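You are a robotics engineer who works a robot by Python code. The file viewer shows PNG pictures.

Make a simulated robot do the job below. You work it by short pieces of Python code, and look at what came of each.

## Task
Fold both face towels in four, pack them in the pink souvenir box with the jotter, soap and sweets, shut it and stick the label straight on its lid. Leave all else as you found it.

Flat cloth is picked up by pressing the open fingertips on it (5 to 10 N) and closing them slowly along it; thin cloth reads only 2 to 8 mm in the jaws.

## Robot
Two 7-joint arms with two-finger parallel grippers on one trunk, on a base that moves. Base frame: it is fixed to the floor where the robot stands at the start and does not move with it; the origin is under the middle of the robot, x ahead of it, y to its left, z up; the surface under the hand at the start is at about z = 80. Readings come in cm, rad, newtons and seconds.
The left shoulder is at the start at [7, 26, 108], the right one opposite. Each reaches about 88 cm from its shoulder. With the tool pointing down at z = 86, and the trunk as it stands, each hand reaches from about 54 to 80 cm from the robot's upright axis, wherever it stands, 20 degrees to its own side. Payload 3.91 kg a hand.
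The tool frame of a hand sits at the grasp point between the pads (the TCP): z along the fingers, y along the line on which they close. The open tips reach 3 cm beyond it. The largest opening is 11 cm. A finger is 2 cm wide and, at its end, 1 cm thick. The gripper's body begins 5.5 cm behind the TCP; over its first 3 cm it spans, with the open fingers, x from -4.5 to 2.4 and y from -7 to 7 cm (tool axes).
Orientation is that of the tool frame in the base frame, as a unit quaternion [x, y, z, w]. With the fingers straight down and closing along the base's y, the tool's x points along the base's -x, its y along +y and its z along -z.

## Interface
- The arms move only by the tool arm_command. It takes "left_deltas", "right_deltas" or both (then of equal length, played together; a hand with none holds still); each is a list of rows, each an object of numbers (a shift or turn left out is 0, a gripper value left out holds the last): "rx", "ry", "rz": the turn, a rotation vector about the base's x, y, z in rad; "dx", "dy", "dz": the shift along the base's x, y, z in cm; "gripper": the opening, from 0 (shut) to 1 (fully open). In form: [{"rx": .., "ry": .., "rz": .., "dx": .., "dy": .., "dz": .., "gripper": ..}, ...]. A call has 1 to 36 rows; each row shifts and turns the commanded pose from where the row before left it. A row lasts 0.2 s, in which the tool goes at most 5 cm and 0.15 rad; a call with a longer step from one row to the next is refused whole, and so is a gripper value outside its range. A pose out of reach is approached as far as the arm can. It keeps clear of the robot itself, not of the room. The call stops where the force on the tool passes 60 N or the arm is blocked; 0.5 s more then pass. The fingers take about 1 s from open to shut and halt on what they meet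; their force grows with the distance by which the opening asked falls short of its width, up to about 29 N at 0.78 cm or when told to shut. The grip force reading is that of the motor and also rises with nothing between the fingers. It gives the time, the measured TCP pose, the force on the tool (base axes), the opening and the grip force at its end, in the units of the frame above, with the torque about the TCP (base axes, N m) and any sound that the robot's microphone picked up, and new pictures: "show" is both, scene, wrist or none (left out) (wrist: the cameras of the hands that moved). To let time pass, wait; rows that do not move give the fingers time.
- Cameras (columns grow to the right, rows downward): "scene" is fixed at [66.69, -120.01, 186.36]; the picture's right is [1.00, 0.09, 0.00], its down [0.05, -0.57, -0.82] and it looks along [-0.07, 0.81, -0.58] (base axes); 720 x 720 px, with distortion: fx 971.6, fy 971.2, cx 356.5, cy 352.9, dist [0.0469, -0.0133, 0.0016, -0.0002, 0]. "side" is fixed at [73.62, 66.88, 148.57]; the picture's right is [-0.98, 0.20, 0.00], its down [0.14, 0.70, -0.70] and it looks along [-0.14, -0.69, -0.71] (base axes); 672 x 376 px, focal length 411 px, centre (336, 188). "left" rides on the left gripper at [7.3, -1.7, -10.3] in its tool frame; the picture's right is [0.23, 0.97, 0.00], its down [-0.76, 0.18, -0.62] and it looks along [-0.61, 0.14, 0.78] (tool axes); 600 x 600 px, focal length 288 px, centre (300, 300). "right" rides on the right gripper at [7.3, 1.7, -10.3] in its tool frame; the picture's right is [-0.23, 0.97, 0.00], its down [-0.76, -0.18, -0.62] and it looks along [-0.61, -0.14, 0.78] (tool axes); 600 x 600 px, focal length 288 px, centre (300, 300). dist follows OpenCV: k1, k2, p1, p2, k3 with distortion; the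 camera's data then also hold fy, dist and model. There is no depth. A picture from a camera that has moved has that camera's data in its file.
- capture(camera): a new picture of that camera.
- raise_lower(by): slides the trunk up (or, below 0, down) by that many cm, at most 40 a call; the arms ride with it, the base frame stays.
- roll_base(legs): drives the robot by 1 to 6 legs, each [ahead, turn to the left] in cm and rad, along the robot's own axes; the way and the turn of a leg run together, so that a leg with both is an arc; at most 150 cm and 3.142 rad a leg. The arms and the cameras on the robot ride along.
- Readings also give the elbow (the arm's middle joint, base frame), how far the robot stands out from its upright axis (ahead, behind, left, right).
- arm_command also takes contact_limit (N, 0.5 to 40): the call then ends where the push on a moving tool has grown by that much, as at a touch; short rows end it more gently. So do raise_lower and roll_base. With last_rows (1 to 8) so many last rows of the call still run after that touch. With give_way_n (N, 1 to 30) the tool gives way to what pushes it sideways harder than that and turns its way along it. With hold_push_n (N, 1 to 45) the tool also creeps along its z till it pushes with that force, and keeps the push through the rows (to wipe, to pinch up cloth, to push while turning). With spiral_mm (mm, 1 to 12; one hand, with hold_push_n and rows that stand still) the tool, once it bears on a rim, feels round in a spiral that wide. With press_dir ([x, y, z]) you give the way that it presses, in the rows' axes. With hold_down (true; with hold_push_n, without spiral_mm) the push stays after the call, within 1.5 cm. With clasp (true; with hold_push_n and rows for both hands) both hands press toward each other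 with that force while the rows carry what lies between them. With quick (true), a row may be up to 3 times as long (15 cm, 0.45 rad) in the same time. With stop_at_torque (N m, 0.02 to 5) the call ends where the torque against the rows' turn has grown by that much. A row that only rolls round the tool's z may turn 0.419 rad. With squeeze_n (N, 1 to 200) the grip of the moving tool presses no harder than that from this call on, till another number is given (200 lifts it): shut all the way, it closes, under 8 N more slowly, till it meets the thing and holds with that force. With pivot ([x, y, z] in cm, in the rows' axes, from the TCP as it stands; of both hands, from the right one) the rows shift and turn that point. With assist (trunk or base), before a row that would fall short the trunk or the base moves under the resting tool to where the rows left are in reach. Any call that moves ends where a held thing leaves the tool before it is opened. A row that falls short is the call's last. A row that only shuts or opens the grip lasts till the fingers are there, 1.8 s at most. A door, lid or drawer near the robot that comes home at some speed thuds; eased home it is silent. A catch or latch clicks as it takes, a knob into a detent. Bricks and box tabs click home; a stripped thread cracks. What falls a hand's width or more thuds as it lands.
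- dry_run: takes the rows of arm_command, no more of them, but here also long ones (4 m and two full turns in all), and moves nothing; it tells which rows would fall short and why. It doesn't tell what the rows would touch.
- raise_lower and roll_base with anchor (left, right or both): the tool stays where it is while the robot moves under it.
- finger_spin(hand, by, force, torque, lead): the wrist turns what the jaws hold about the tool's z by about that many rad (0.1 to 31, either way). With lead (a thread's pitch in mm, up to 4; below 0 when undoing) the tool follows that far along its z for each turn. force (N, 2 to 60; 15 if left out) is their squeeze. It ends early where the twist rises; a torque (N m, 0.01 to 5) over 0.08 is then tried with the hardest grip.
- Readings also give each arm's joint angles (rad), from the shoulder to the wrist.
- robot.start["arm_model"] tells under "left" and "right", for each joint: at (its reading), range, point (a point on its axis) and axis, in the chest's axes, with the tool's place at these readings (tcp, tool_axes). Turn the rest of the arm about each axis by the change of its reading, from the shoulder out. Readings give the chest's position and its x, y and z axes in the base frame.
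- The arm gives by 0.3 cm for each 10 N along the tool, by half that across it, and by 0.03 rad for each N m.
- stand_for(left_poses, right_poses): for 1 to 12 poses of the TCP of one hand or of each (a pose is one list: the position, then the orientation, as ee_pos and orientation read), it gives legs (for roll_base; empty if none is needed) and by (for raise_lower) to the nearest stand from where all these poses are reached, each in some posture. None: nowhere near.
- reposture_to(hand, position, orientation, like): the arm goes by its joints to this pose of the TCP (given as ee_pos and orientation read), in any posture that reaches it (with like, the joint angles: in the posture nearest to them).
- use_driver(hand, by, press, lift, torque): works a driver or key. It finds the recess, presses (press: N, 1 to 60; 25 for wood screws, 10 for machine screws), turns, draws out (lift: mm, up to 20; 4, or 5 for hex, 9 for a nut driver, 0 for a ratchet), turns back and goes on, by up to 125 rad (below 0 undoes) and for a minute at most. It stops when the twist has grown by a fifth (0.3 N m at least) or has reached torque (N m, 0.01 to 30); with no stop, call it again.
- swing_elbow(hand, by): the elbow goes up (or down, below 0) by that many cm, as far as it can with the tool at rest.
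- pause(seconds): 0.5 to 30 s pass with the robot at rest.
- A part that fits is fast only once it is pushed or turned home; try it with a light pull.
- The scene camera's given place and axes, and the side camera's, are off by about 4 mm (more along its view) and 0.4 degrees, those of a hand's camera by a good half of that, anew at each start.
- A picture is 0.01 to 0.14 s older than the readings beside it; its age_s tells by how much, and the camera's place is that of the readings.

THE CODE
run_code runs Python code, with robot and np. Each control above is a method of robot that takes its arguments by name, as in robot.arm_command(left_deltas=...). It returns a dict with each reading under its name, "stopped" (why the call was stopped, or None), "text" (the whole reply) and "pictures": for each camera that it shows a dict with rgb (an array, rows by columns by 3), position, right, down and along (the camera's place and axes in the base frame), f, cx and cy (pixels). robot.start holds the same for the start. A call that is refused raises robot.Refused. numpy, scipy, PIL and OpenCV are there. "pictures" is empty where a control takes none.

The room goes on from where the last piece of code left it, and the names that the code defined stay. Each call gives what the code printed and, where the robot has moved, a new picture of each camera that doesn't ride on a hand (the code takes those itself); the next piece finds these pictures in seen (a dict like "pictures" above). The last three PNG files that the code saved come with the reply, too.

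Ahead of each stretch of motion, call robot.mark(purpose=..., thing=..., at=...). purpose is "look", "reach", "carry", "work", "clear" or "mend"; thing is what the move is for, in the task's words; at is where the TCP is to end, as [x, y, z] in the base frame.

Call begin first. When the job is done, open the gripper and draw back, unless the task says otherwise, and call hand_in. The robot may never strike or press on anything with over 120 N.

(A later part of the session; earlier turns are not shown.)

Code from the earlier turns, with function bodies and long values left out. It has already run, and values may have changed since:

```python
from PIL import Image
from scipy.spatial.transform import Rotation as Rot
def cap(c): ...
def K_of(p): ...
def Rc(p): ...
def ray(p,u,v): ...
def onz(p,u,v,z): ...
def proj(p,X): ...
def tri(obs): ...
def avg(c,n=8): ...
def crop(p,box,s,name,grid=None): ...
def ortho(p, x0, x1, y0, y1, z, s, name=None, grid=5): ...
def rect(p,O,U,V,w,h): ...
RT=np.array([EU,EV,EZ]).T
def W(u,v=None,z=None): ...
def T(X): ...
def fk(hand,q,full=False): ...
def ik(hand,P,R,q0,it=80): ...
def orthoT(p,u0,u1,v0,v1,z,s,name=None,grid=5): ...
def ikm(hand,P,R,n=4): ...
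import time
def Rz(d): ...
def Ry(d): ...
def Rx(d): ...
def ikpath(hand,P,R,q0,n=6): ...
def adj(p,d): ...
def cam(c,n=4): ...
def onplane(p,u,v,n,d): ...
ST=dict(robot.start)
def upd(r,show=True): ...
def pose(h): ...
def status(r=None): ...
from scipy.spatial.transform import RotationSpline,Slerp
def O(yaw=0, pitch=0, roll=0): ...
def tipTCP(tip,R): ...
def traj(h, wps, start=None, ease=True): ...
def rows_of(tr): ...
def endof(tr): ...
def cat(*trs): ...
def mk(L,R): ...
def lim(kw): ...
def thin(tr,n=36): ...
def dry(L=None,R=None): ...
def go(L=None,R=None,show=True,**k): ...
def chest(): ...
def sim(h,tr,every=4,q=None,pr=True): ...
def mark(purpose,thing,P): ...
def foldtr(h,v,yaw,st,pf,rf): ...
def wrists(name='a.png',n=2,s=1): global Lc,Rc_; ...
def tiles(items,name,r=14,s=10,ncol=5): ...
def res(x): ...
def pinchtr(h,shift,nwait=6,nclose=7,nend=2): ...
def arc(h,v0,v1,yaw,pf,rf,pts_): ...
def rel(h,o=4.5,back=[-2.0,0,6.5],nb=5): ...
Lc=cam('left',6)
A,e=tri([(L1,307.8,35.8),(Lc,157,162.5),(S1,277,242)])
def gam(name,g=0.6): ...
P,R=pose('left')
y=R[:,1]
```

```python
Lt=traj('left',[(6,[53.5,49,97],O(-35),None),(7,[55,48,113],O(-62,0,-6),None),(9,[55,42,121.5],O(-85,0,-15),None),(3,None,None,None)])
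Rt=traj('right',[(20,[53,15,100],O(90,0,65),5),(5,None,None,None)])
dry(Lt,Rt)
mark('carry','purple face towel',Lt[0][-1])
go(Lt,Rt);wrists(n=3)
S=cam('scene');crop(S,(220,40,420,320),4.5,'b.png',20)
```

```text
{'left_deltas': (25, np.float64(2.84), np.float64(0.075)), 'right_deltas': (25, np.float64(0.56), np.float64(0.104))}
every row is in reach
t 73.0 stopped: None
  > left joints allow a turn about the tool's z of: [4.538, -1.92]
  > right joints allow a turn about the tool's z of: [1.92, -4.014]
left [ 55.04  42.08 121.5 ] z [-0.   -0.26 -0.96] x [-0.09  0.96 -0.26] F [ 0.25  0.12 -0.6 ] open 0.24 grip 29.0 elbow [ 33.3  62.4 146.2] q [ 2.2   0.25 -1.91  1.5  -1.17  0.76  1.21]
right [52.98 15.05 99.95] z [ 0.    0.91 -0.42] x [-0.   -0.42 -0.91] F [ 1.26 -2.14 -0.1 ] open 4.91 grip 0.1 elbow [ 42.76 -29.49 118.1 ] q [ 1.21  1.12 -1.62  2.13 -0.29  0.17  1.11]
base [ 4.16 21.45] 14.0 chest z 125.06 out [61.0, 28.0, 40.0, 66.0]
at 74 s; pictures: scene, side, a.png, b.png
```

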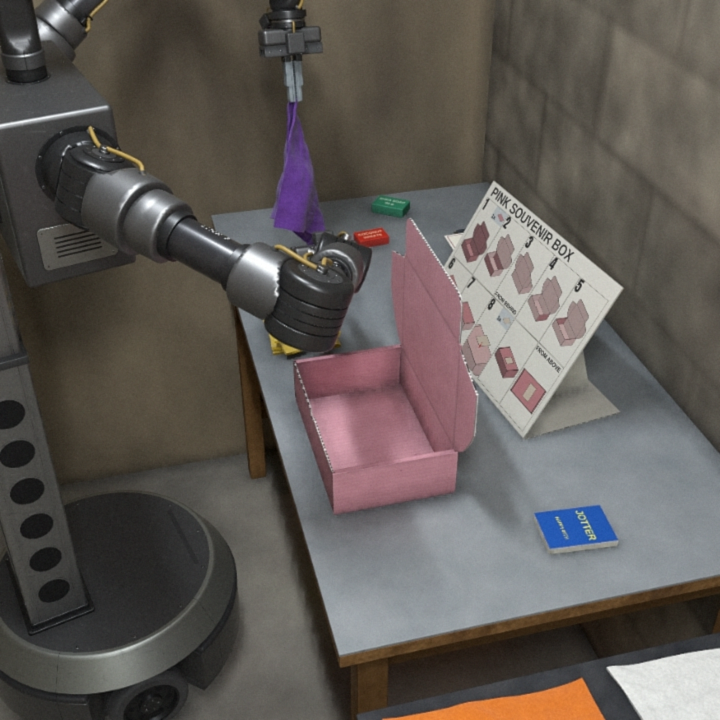

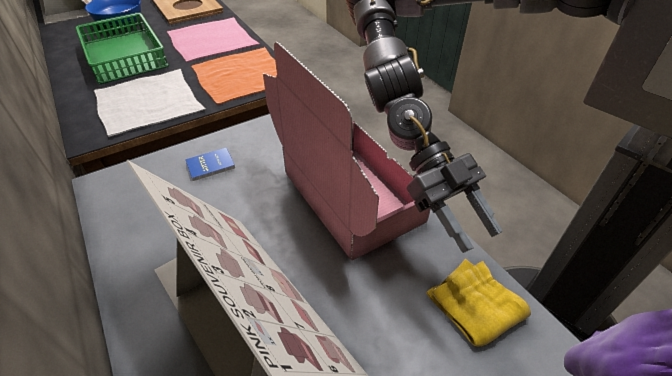

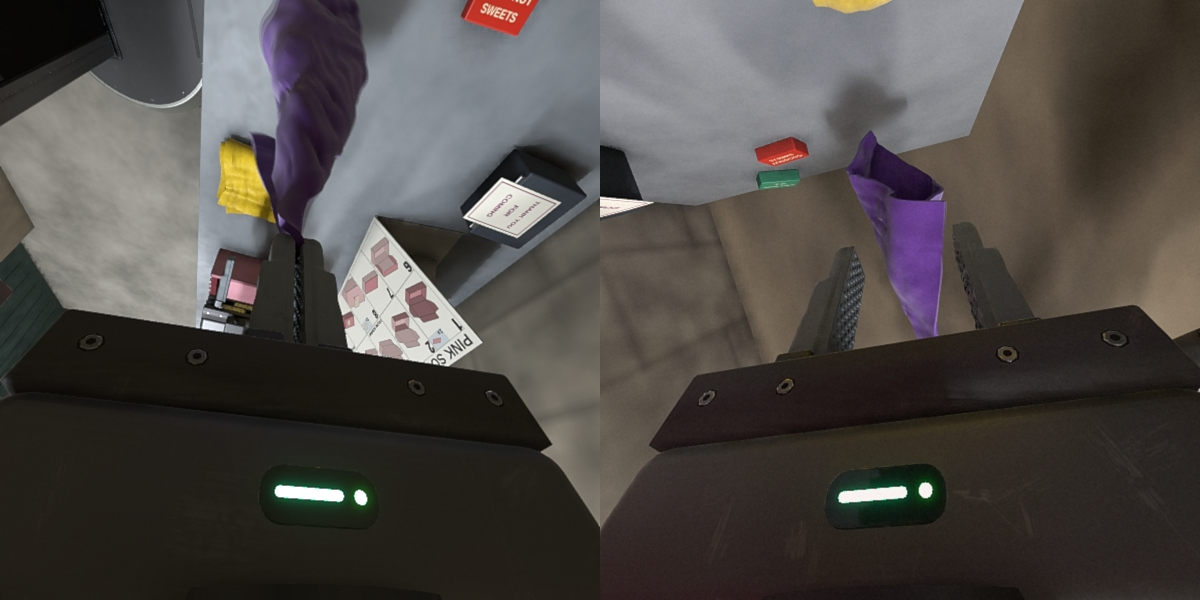

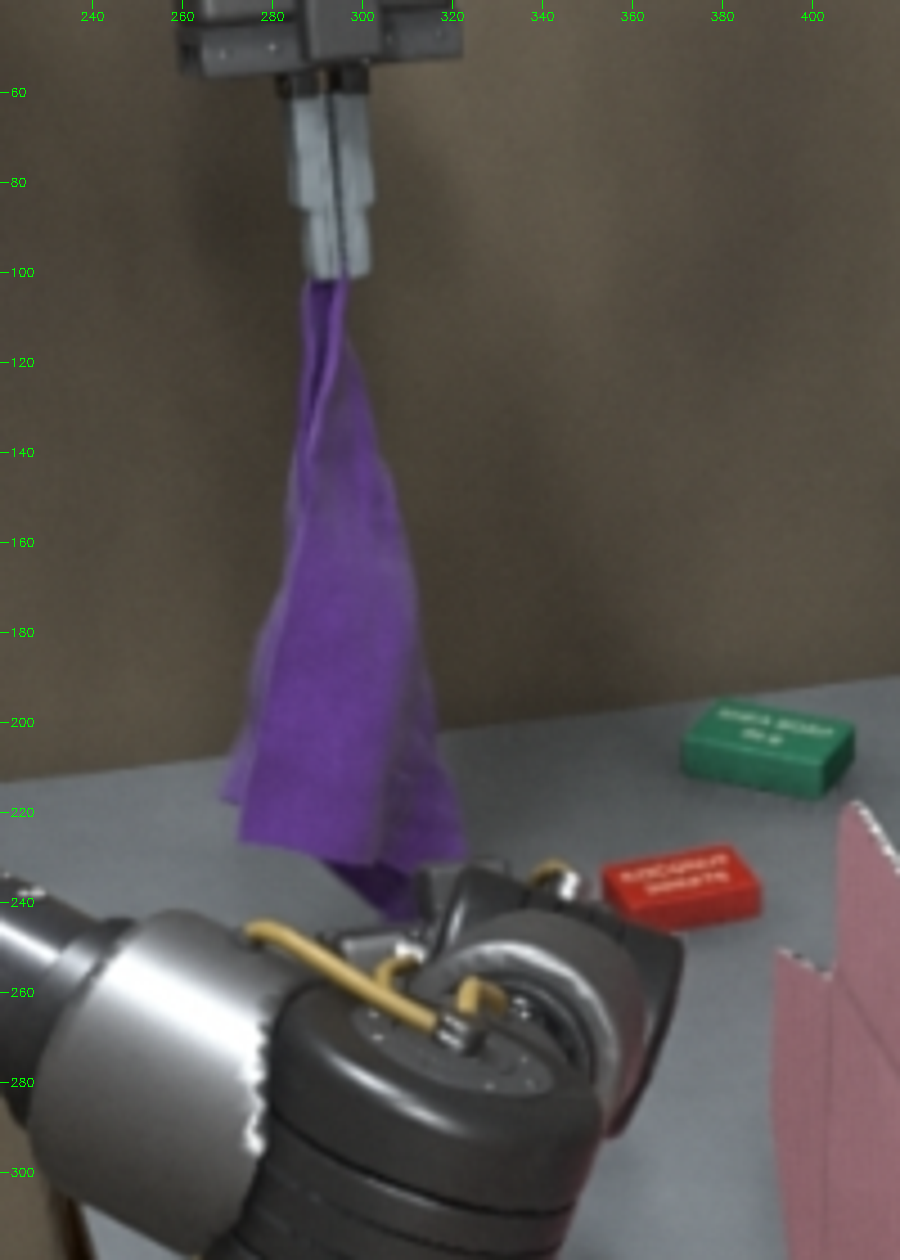

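```python
wrists(n=6);S=cam('scene',6)
crop(Lc,(220,0,390,260),5,'a.png',20);gam('a.png')
crop(Rc_,(230,110,380,345),5.5,'b.png',20);gam('b.png')
B,e=tri([(Lc,250,133),(Rc_,346.5,202),(S,273,226.5)]);print(T(B),e)
```

```text
[49.1  35.29 95.43] [array([-2.4, -1.9]), array([ 2.7, -0.6]), array([ 3. , -0.3])]
at 77 s; pictures: a.png, b.png
```

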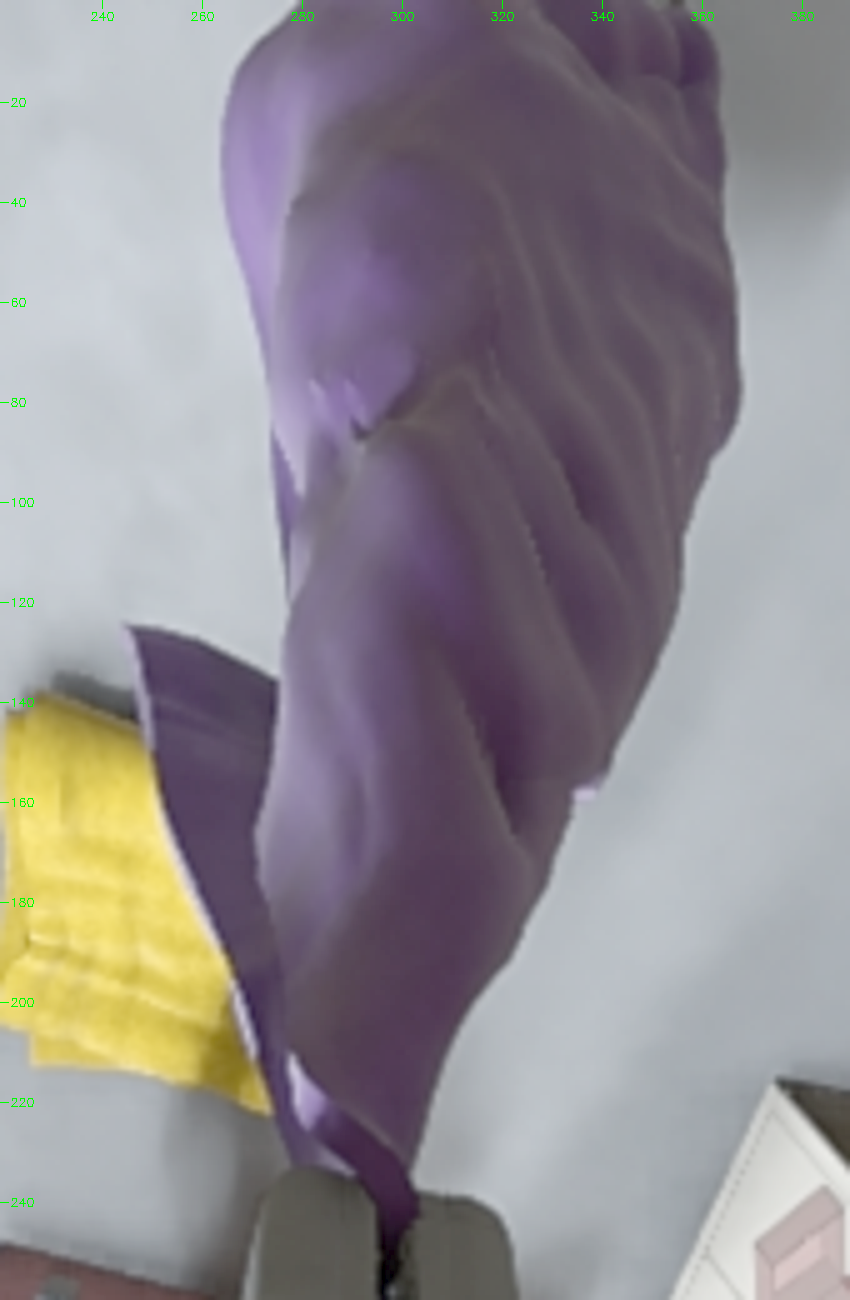

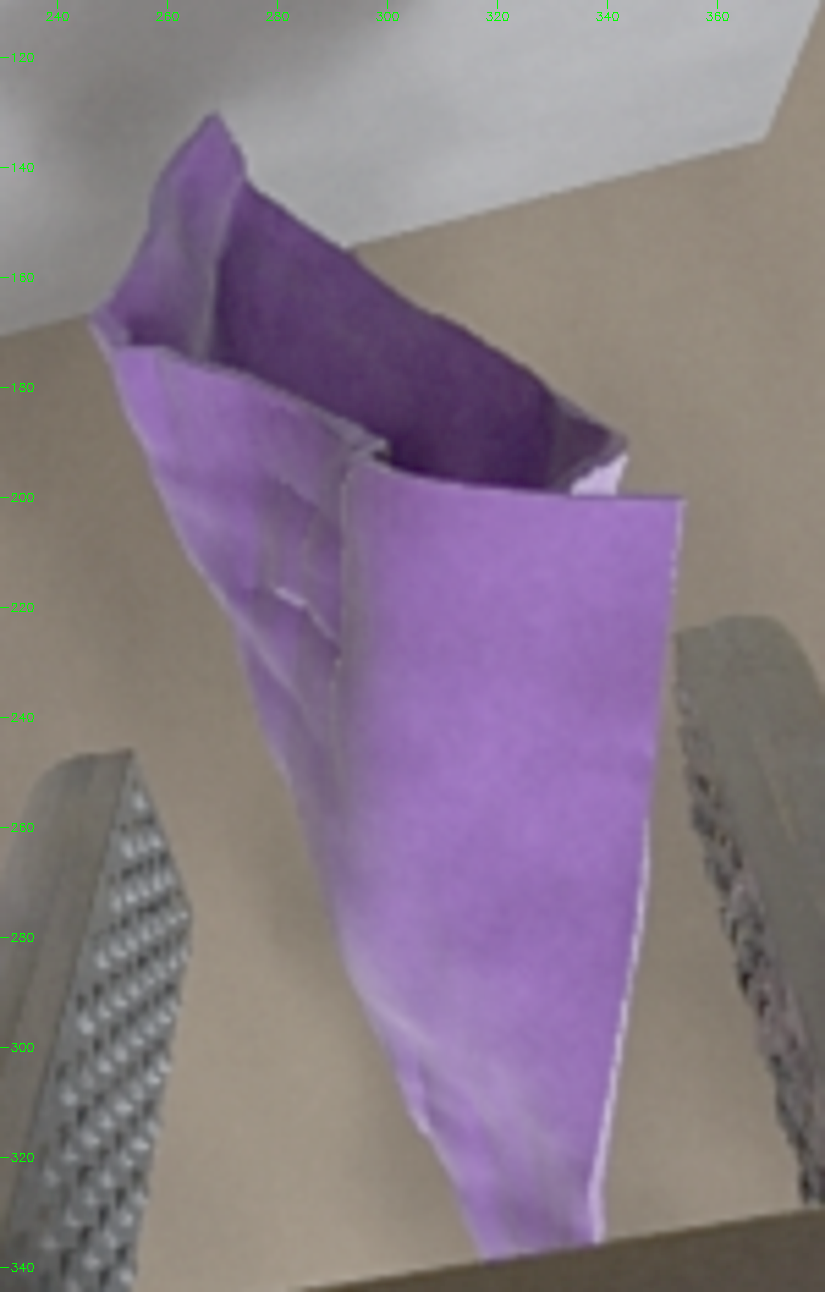

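```python
wrists(n=3);S=cam('scene',4);D=cam('side')
B,e=tri([(Lc,244.3,124.3),(Rc_,354,200)]);print(T(B),e,proj(S,B))
def epi(p1,uv,p2,poly):
    poly=np.array(poly,float);best=None
    for a,b in zip(poly[:-1],poly[1:]):
        for s in np.linspace(0,1,21):
            q=a+(b-a)*s;X,e=tri([(p1,*uv),(p2,*q)]);err=np.abs(np.array(e)).sum()
            if best is None or err<best[0]: best=(err,T(X),q)
    return best
print(epi(Lc,(274,136),Rc_,[(354,200),(330,199),(305,197),(295,192)]))
print(epi(Lc,(260,128),Rc_,[(354,200),(330,199),(305,197),(295,192)]))
print(epi(Rc_,(351,230),Lc,[(245,125),(251,155),(258,175),(267,200),(271,215)]))
print(epi(Rc_,(346,270),Lc,[(245,125),(251,155),(258,175),(267,200),(271,215)]))
tiles([(Lc,244.3,124.3),(Rc_,354,200),(S,*proj(S,B))],'b.png',ncol=3)
crop(S,(240,80,360,260),6,'c.png',20);gam('c.png')
```

```text
[48.59 35.83 95.35] [array([-0.4, -0.1]), array([-0.5,  0.1])] [273.   225.66]
(np.float64(0.5), array([52.06, 35.31, 94.44]), array([320. , 198.2]))
(np.float64(0.6), array([50.32, 35.83, 94.9 ]), array([337.2, 199.3]))
(np.float64(0.1), array([49.31, 36.69, 98.44]), array([246.2, 131. ]))
(np.float64(0.0), array([ 50.64,  36.78, 102.86]), array([251.35, 156.  ]))
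at 77 s; pictures: a.png, b.png, c.png
```

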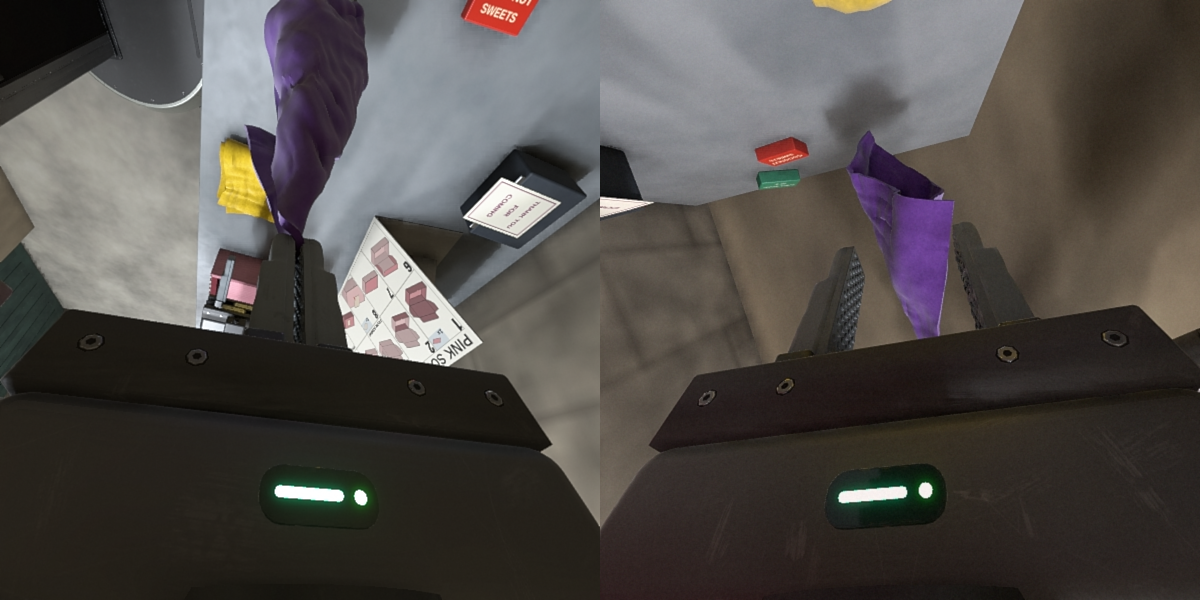

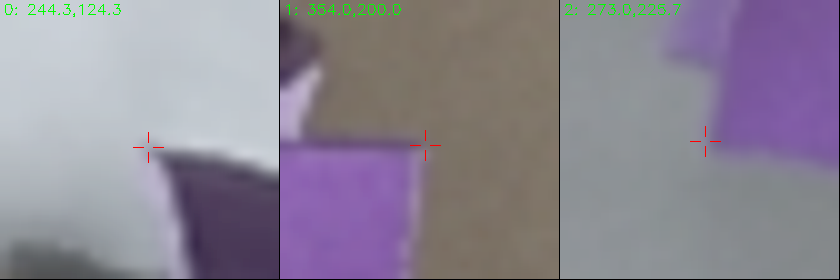

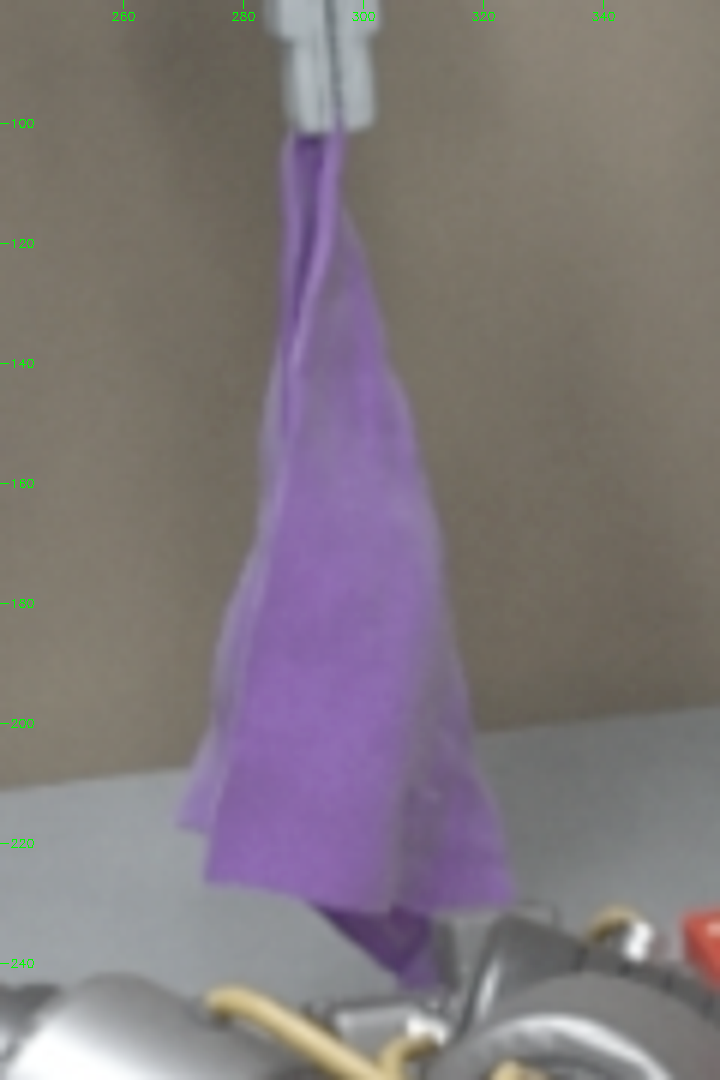

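```python
Dc,e=tri([(Rc_,343,191),(S,268.5,217)]);print('D',T(Dc),e)
Bt=T(B)
def Ogr(az,pd): return Rz(az-90)@O(90,0,90-pd)
for az,pd in[(5,25),(20,25),(35,25),(20,40)]:
    R=Ogr(az,pd);tip=Bt+np.array([1.6,0,1.0])
    Rt=traj('right',[(10,tipTCP(tip,R)-6*R[:,2],R,3.2),(5,tipTCP(tip,R),None,None)])
    print(az,pd);dry(None,Rt)
sim('right',Rt,5)
```

```text
D [49.01 43.62 93.36] [array([ 0.5, -0.4]), array([ 0.3, -0.2])]
5 25
{'right_deltas': (15, np.float64(3.35), np.float64(0.184))}
right hand would fall short: row 6, 7, 8, 9, 10, 11, 12, 13, 14, 15 (row 6: joint 4 at its end (1 is at the shoulder); short by 1.8 cm and 0.105 rad; the last pose is in reach with the trunk moved by 10.0 cm; with assist the robot looks for a place from which the rows are in reach)
20 25
{'right_deltas': (15, np.float64(2.99), np.float64(0.151))}
right hand would fall short: row 7, 8, 9, 10, 11, 12, 13, 14, 15 (row 7: the arm would meet the robot's body; short by 2.1 cm and 0.105 rad; another posture of the arm reaches the last pose; with assist the robot looks for a place from which the rows are in reach)
35 25
{'right_deltas': (15, np.float64(2.63), np.float64(0.119))}
right hand would fall short: row 8, 9, 10, 11 (row 8: joint 4 at its end (1 is at the shoulder); short by 1.0 cm and 0.052 rad; another posture of the arm reaches the last pose; with assist the robot looks for a place from which the rows are in reach)
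20 40
{'right_deltas': (15, np.float64(2.99), np.float64(0.154))}
right hand would fall short: row 7, 8, 9, 10, 11, 12, 13, 14, 15 (row 7: joint 3, 4, 7 at its end (1 is at the shoulder); short by 2.7 cm and 0.14 rad; another posture of the arm reaches the last pose; with assist the robot looks for a place from which the rows are in reach)
0 [52.98 15.05 99.95] e0.000 [ 1.21  1.12 -1.62  2.12 -0.28  0.17  1.11] elb [ 42.74 -29.51 118.08] j5 [ 51.75  -8.88 111.64]
5 [ 48.35  23.64 101.04] e0.004 [ 1.49  0.7  -2.07  2.48 -0.03 -1.06  1.66] elb [ 52.49 -16.22 121.  ] j5 [ 43.5    4.02 113.4 ]
10 [ 43.71  33.47 102.14] e0.463 [ 1.91 -0.01 -2.54  2.39 -0.2  -1.32  2.97] elb [ 52.44   8.99 135.13] j5 [ 41.07  16.61 116.13]
15 [48.03 35.04 98.28] e0.309 [ 1.18  0.13 -1.53  1.96 -1.44 -1.26  2.97] elb [ 52.08   4.76 110.87] j5 [ 44.22  26.72 112.87]
at 77 s; pictures: scene, side
```

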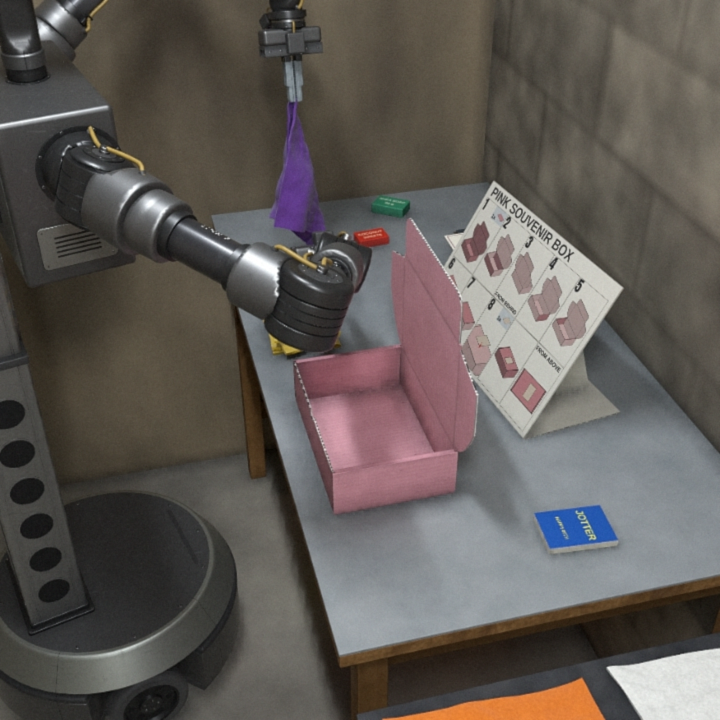

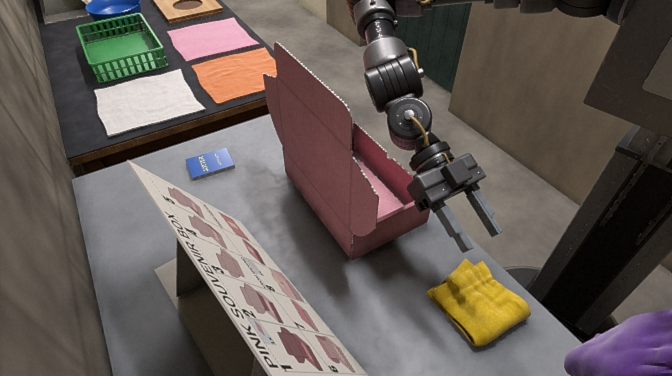

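```python
P,R=pose('left');tipL=P+3*R[:,2];R1_=Rz(55)@R
Bp=tipL+Rz(55)@(Bt-tipL);print(Bp)
Lt=traj('left',[(14,tipTCP(tipL,R1_),R1_,None),(4,None,None,None)])
R=Ogr(56,22);tip=Bp+1.6*Rz(50)@[1,0,0]+[0,0,1.0]
Rt=traj('right',[(14,tipTCP(tip,R)-6.5*R[:,2],R,3.4),(4,None,None,None)])
dry(Lt,Rt)
mark('reach','purple face towel',tipTCP(tip,R))
go(Lt,Rt);time.sleep(3);wrists(n=2);S=cam('scene')
print(proj(Lc,W(Bp)),proj(Rc_,W(Bp)),proj(S,W(Bp)))
```

```text
[55.81 32.88 95.35]
{'left_deltas': (18, np.float64(0.08), np.float64(0.085)), 'right_deltas': (18, np.float64(1.26), np.float64(0.053))}
every row is in reach
t 80.5 stopped: None
  > left joints allow a turn about the tool's z of: [5.585, -0.698]
  > right joints allow a turn about the tool's z of: [1.92, -4.014]
left [ 54.38  41.68 121.55] z [ 0.21 -0.15 -0.96] x [-0.84  0.48 -0.26] F [-0.03 -0.09 -0.7 ] open 0.24 grip 29.0 elbow [ 32.69  63.99 145.8 ] q [ 2.19  0.3  -1.76  1.71 -1.25  0.44  2.29]
right [51.95 26.73 99.97] z [ 0.52  0.76 -0.38] x [-0.21 -0.32 -0.92] F [ 1.2  -2.01 -0.6 ] open 3.54 grip 0.1 elbow [ 47.03 -18.48 107.6 ] q [ 0.96  0.74 -1.56  2.33  0.11 -0.93  1.08]
base [ 4.16 21.45] 14.0 chest z 124.92 out [58.0, 28.0, 41.0, 56.0]
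[244.7 124.4] [304.04 190.3 ] [311.85 228.06]
at 81 s; pictures: scene, side, a.png
```

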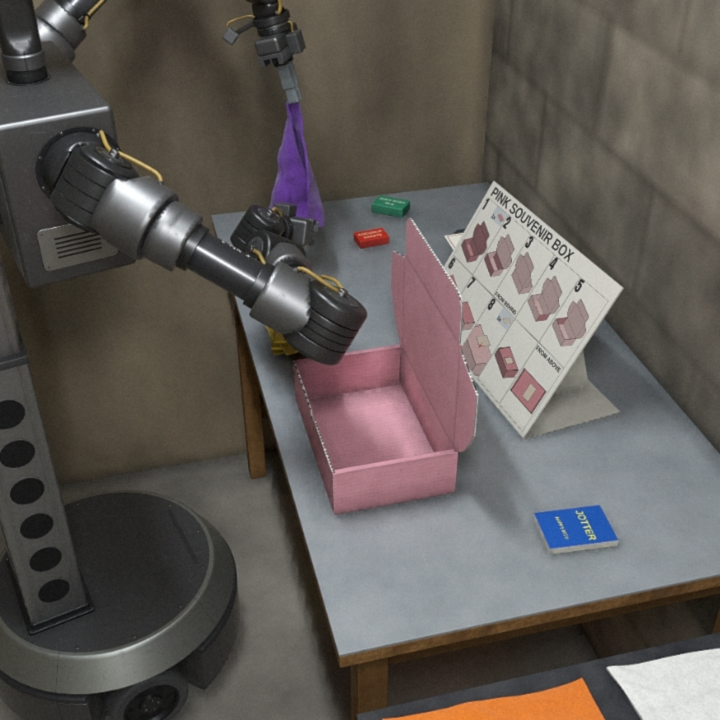

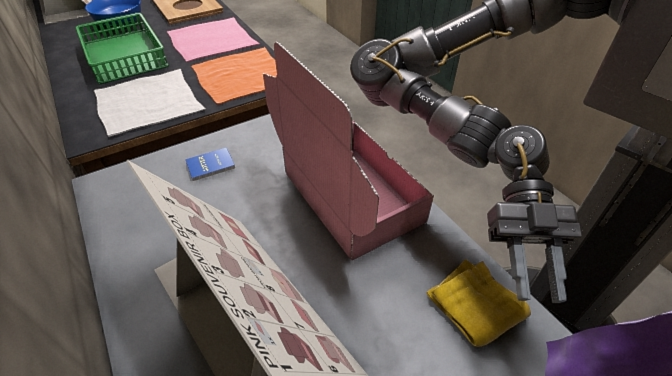

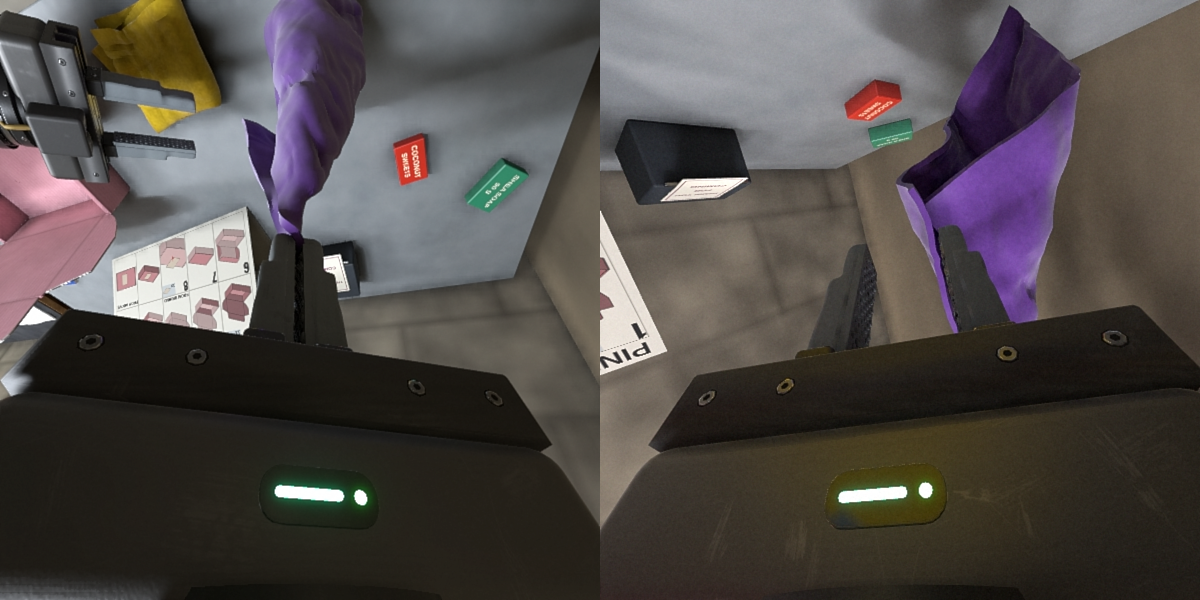

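```python
wrists(n=4)
crop(Lc,(170,70,310,240),6,'a.png',20);gam('a.png')
crop(Rc_,(270,110,400,340),5,'b.png',20);gam('b.png')
B,e=tri([(Lc,244,119),(Rc_,313,185)]);print(T(B),e)
```

```text
[55.26 33.05 95.22] [array([ 0.1, -0.8]), array([-1.1,  0.9])]
at 81 s; pictures: a.png, b.png
```

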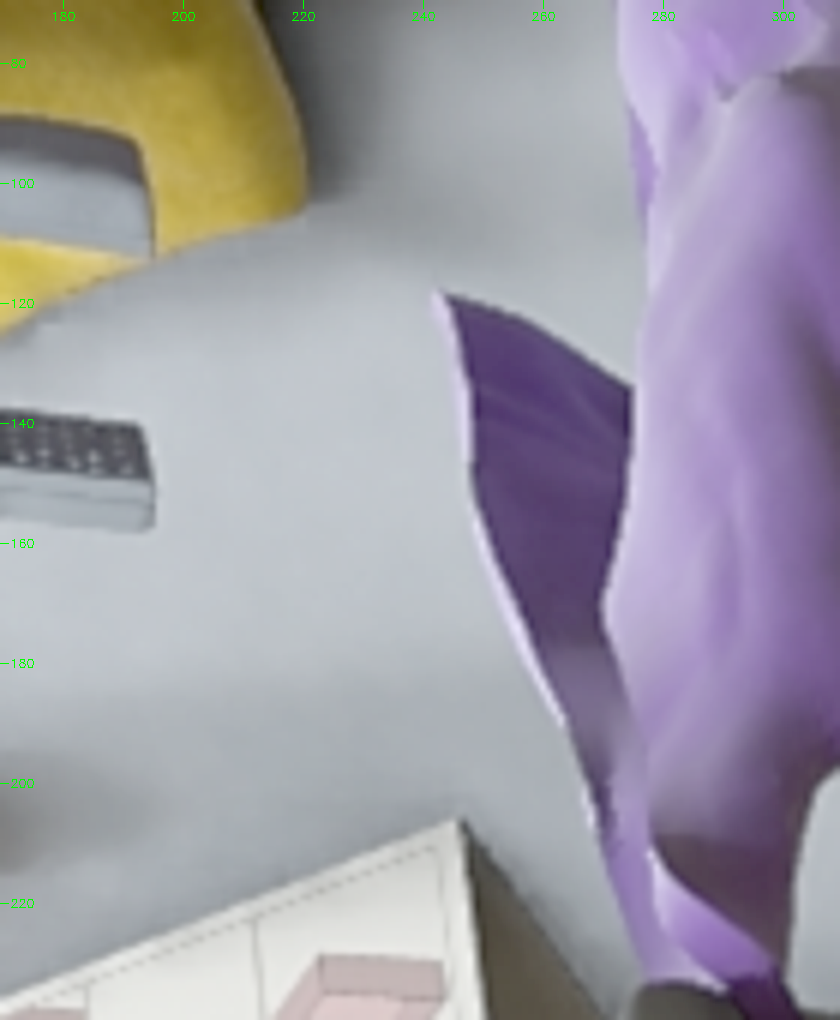

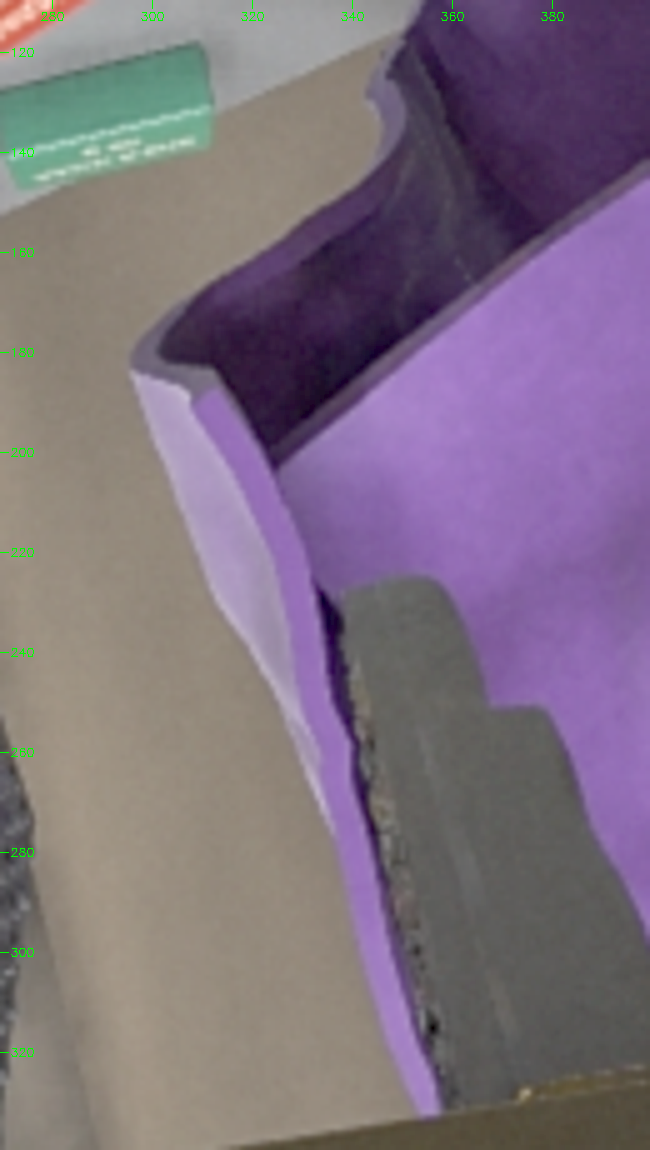

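```python
B,e=tri([(Lc,243,118.3),(Rc_,311,187)]);Bt=T(B);print(Bt,e)
R=Ogr(56,22);tip=Bt+1.9*Rz(57)@[1,0,0]+[0,0,0.7]
go(None,traj('right',[(7,tipTCP(tip,R),R,None)]),show=False);wrists('b.png')
go(None,traj('right',[(6,None,None,0),(3,None,None,None)],ease=False));wrists()
```

```text
[55.24 32.93 95.27] [array([-0. ,  0.2]), array([ 0.2, -0.2])]
t 86.4 stopped: None
  > right joints allow a turn about the tool's z of: [2.094, -4.363]
left [ 54.38  41.69 121.55] z [ 0.21 -0.15 -0.96] x [-0.84  0.48 -0.26] F [-0.03 -0.09 -0.4 ] open 0.24 grip 29.0 elbow [ 32.69  63.99 145.9 ] q [ 2.18  0.3  -1.76  1.71 -1.25  0.43  2.3 ]
right [54.72 32.24 97.04] z [ 0.52  0.77 -0.37] x [-0.2  -0.3  -0.93] F [ 1.3  -2.04 -0.2 ] open 0.28 grip 28.4 elbow [ 48.03 -13.22 105.5 ] q [ 0.94  0.58 -1.57  2.12  0.16 -0.85  1.04]
base [ 4.16 21.45] 14.0 chest z 125.03 out [58.0, 28.0, 41.0, 51.0]
at 86 s; pictures: scene, side, b.png, a.png
```

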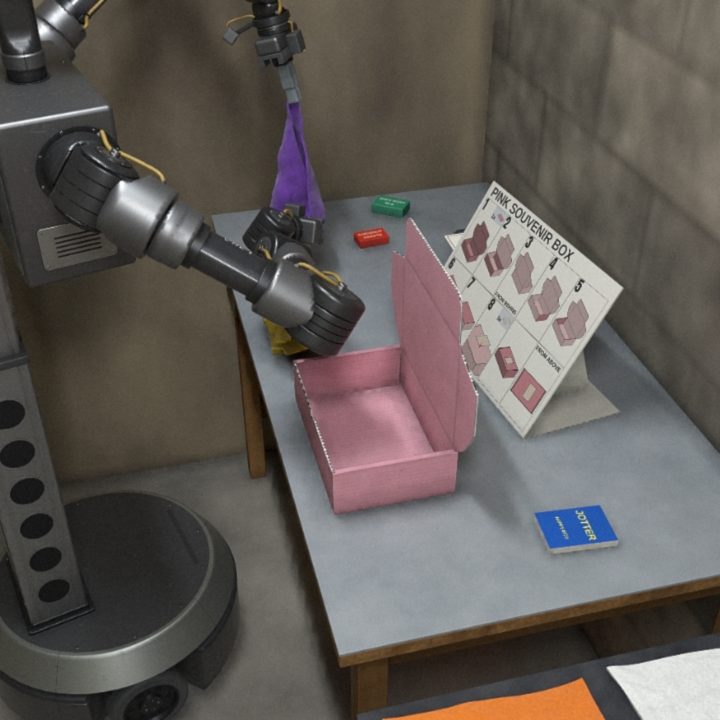

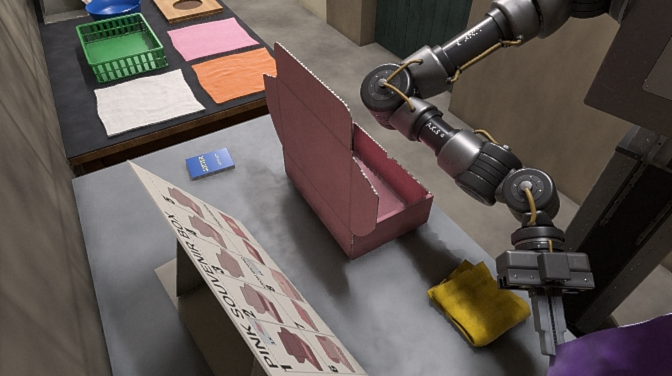

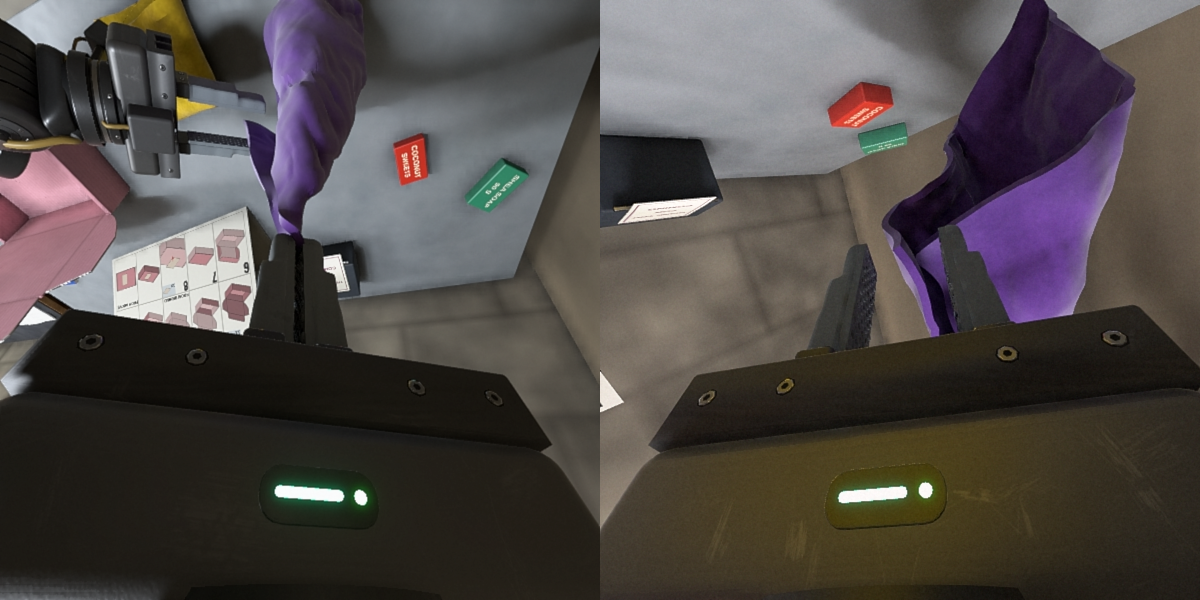

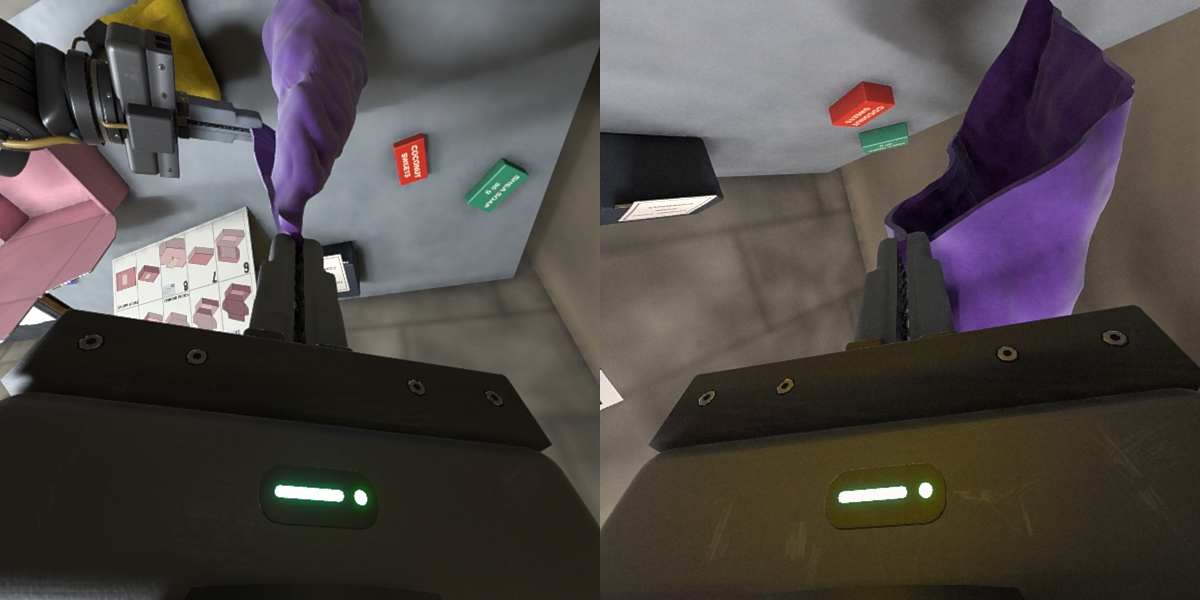

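```python
def tipof(h):
    P,R=pose(h);return P+3*R[:,2]
tL,tR=tipof('left'),tipof('right');d0=np.linalg.norm(tL-tR);print(tL,tR,d0)
def spread(uc,vc,zc,al,rl,rr,dist=23.0,n=24):
    e=Rz(al)@[0,1,0];c0=(tL+tR)/2;e0=(tL-tR)/d0;c1=np.array([uc,vc,zc]);wl=[];wr=[]
    RL0,RR0=pose('left')[1],pose('right')[1];RL1,RR1=Rz(al)@O(-90,0,-rl),Rz(al)@O(90,0,rr)
    sl=Slerp([0,1],Rot.from_matrix([RL0,RL1]));sr=Slerp([0,1],Rot.from_matrix([RR0,RR1]))
    L=[pose('left')[0]];Rr=[pose('right')[0]];LR=[RL0];RR=[RR0]
    for i in range(1,n+1):
        t=i/n;s=0.6*(3*t*t-2*t**3)+0.4*t
        ee=e0*(1-s)+e*s;ee/=np.linalg.norm(ee);c=c0*(1-s)+c1*s+np.array([0,0,2.0*np.sin(np.pi*s)]);dd=d0+(dist-d0)*min(1,s*4)
        a,b=sl(s).as_matrix(),sr(s).as_matrix()
        L.append(tipTCP(c+ee*dd/2,a));LR.append(a);Rr.append(tipTCP(c-ee*dd/2,b));RR.append(b)
    z=np.zeros(n+1)
    return (np.array(L),np.array(LR),z),(np.array(Rr),np.array(RR),z)
def both(al,vc0,uc0,wps,rl,rr,dist,stL=None,stR=None):
    # wps: (n, ahead, z, pitch) for the middle of the held edge
    e=Rz(al)@[0,1,0];f=Rz(al)@[1,0,0];wl=[];wr=[]
    for n,a,z,p in wps:
        c=np.array([uc0,vc0,z])+a*f;A_=Rz(al)@O(-90,p,-rl);B_=Rz(al)@O(90,p,rr)
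        wl.append((n,tipTCP(c+e*dist/2,A_),A_,None));wr.append((n,tipTCP(c-e*dist/2,B_),B_,None))
    return traj('left',wl,start=stL),traj('right',wr,start=stR)
def elbmax(h,tr):
    c,A=chest();q=np.array(ST[h+'_joint angles']);out=[]
    for i in range(len(tr[0])):
        q,e=ik(h,A.T@(W(tr[0][i])-c),A.T@RT@tr[1][i],q,30);p,r,pts,ax=fk(h,q,True);pw=T(pts@A.T+c);out.append([pw[3,1],pw[4,1],e])
    return np.array(out)
for al,uc,vc,rl in[(0,45,41.5,20),(0,45,41.5,0),(0,48,41.5,10),(14,48,40,10)]:
    a,b=spread(uc,vc,107,al,rl,20,n=16)
    c,d=both(al,vc,uc,[(3,4,102,0),(5,14,92,0),(3,9,90.5,12),(3,4,86,24),(3,2,82.5,30)],rl,20,23,endof(a),endof(b))
    print(al,uc,vc,rl);dry(cat(a,c),cat(b,d));o=elbmax('left',cat(a,c));print(o[::2,0].round(0),o[:,1].max())
```

```text
[ 55.03  41.23 118.66] [56.28 34.55 95.94] 23.710130999912877
0 45 41.5 20
{'left_deltas': (33, np.float64(3.52), np.float64(0.085)), 'right_deltas': (33, np.float64(3.52), np.float64(0.083))}
every row is in reach
[64. 66. 68. 71. 73. 75. 77. 78. 78. 77. 75. 72. 69. 74. 78. 80. 81.] 64.82527410731058
0 45 41.5 0
{'left_deltas': (33, np.float64(3.52), np.float64(0.087)), 'right_deltas': (33, np.float64(3.52), np.float64(0.083))}
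every row is in reach
[64. 65. 66. 67. 69. 70. 71. 71. 71. 70. 69. 66. 63. 68. 71. 73. 74.] 55.99625083351135
0 48 41.5 10
{'left_deltas': (33, np.float64(3.52), np.float64(0.085)), 'right_deltas': (33, np.float64(3.52), np.float64(0.083))}
every row is in reach
[64. 65. 67. 68. 70. 72. 73. 73. 73. 72. 70. 67. 64. 69. 74. 76. 77.] 60.72192040679545
14 48 40 10
{'left_deltas': (33, np.float64(3.52), np.float64(0.078)), 'right_deltas': (33, np.float64(3.52), np.float64(0.095))}
every row is in reach
[64. 65. 67. 69. 71. 72. 74. 74. 74. 74. 73. 70. 69. 72. 74. 75. 75.] 57.85154052586063
at 86 s; pictures: scene, side
```

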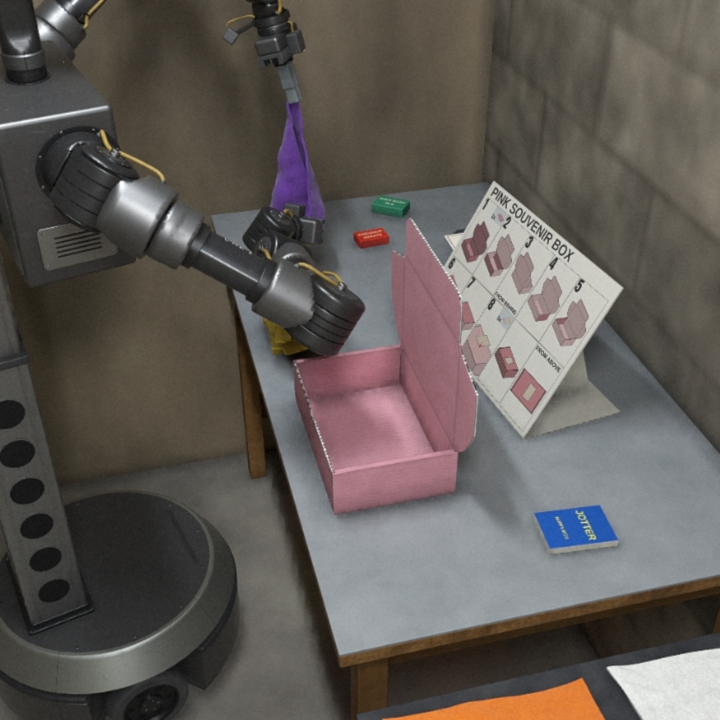

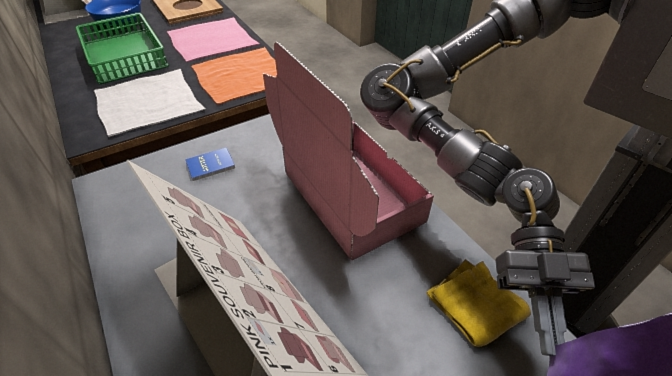

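```python
for al,uc,vc,rl,pf in[(0,53,41,10,20),(0,53,41,0,20),(0,54,40.5,5,15),(10,53,40,10,20),(0,60,35,10,25)]:
    a,b=spread(uc,vc,107,al,rl,20,n=16)
    c,d=both(al,vc,uc,[(3,4,102,0),(5,13,92,10),(3,9,90.5,pf*.7),(3,4,86,pf*.9),(3,2,82.5,pf)],rl,20,23,endof(a),endof(b))
    print(al,uc,vc,rl);dry(cat(a,c),cat(b,d));o=elbmax('left',cat(a,c));print(o[::2,0].round(0),o[:,1].max())
```

```text
0 53 41 10
{'left_deltas': (33, np.float64(3.26), np.float64(0.085)), 'right_deltas': (33, np.float64(3.26), np.float64(0.083))}
every row is in reach
[64. 65. 66. 67. 69. 70. 70. 70. 70. 69. 67. 65. 64. 67. 70. 72. 73.] 58.68862681222254
0 53 41 0
{'left_deltas': (33, np.float64(3.26), np.float64(0.087)), 'right_deltas': (33, np.float64(3.26), np.float64(0.083))}
every row is in reach
[64. 64. 65. 66. 66. 67. 67. 66. 66. 65. 63. 61. 61. 64. 66. 68. 69.] 53.90822392159742
0 54 40.5 5
{'left_deltas': (33, np.float64(3.26), np.float64(0.086)), 'right_deltas': (33, np.float64(3.26), np.float64(0.083))}
every row is in reach
[64. 65. 65. 66. 67. 68. 68. 67. 67. 66. 64. 62. 62. 64. 66. 68. 69.] 55.291140195321745
10 53 40 10
{'left_deltas': (33, np.float64(3.26), np.float64(0.071)), 'right_deltas': (33, np.float64(3.26), np.float64(0.091))}
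every row is in reach
[64. 65. 66. 68. 69. 70. 71. 71. 71. 70. 69. 68. 67. 69. 71. 72. 73.] 56.67539865203625
0 60 35 10
{'left_deltas': (33, np.float64(3.26), np.float64(0.085)), 'right_deltas': (33, np.float64(3.26), np.float64(0.083))}
every row is in reach
[64. 64. 64. 65. 65. 64. 63. 62. 61. 60. 57. 54. 53. 59. 63. 66. 67.] 52.46669408865719
at 86 s; pictures: scene, side
```

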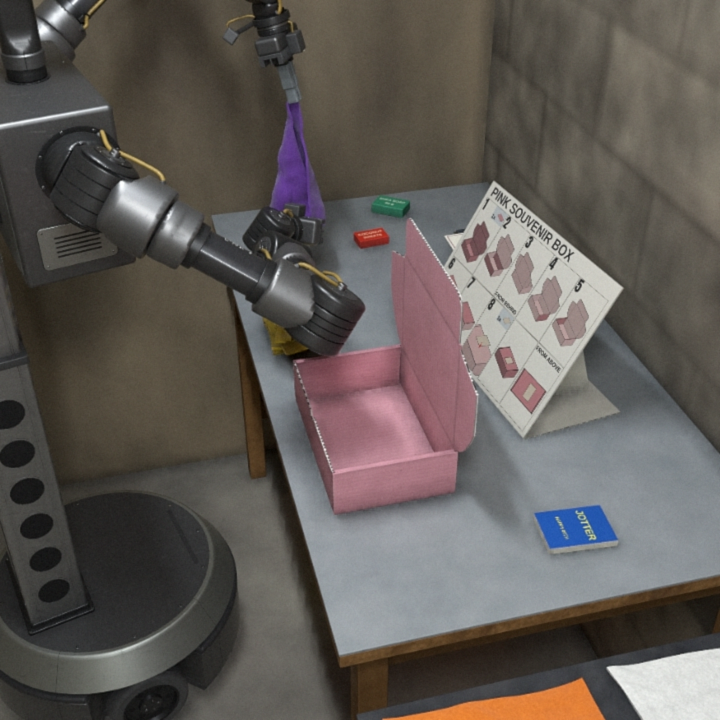

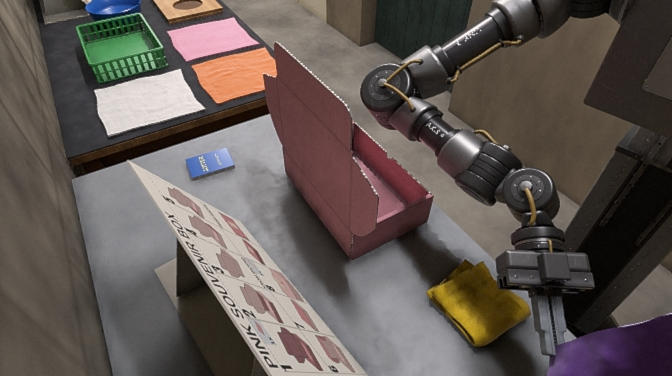

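```python
a,b=spread(54.5,41,107.3,0,5,22,dist=22.9,n=26)
dry(a,b);print(elbmax('left',a)[:,0].max())
mark('work','purple face towel',a[0][-1])
go(a,b);time.sleep(2);wrists(n=2);S=cam('scene');crop(S,(220,100,420,340),4.5,'b.png',20)
```

```text
{'left_deltas': (26, np.float64(0.97), np.float64(0.053)), 'right_deltas': (26, np.float64(0.86), np.float64(0.05))}
every row is in reach
67.49869247498438
t 92.2 stopped: None
  > left joints allow a turn about the tool's z of: [4.189, -2.094]
  > right joints allow a turn about the tool's z of: [1.222, -4.887]
left [ 54.5   52.76 110.24] z [ 0.   -0.09 -1.  ] x [ 0.    1.   -0.09] F [-0.15 -1.33 -0.1 ] open 0.24 grip 29.1 elbow [ 33.37  67.15 141.9 ] q [ 2.1   0.37 -2.11  1.62 -1.13  0.52  1.  ]
right [ 54.46  28.56 110.08] z [ 0.    0.37 -0.93] x [ 0.   -0.93 -0.37] F [ 0.76  0.37 -0.6 ] open 0.25 grip 28.7 elbow [ 54.07  -5.05 134.9 ] q [ 1.85  0.4  -1.64  1.91 -1.15  0.17  1.83]
base [ 4.16 21.45] 14.0 chest z 124.99 out [62.0, 28.0, 45.0, 44.0]
at 93 s; pictures: scene, side, a.png, b.png
```

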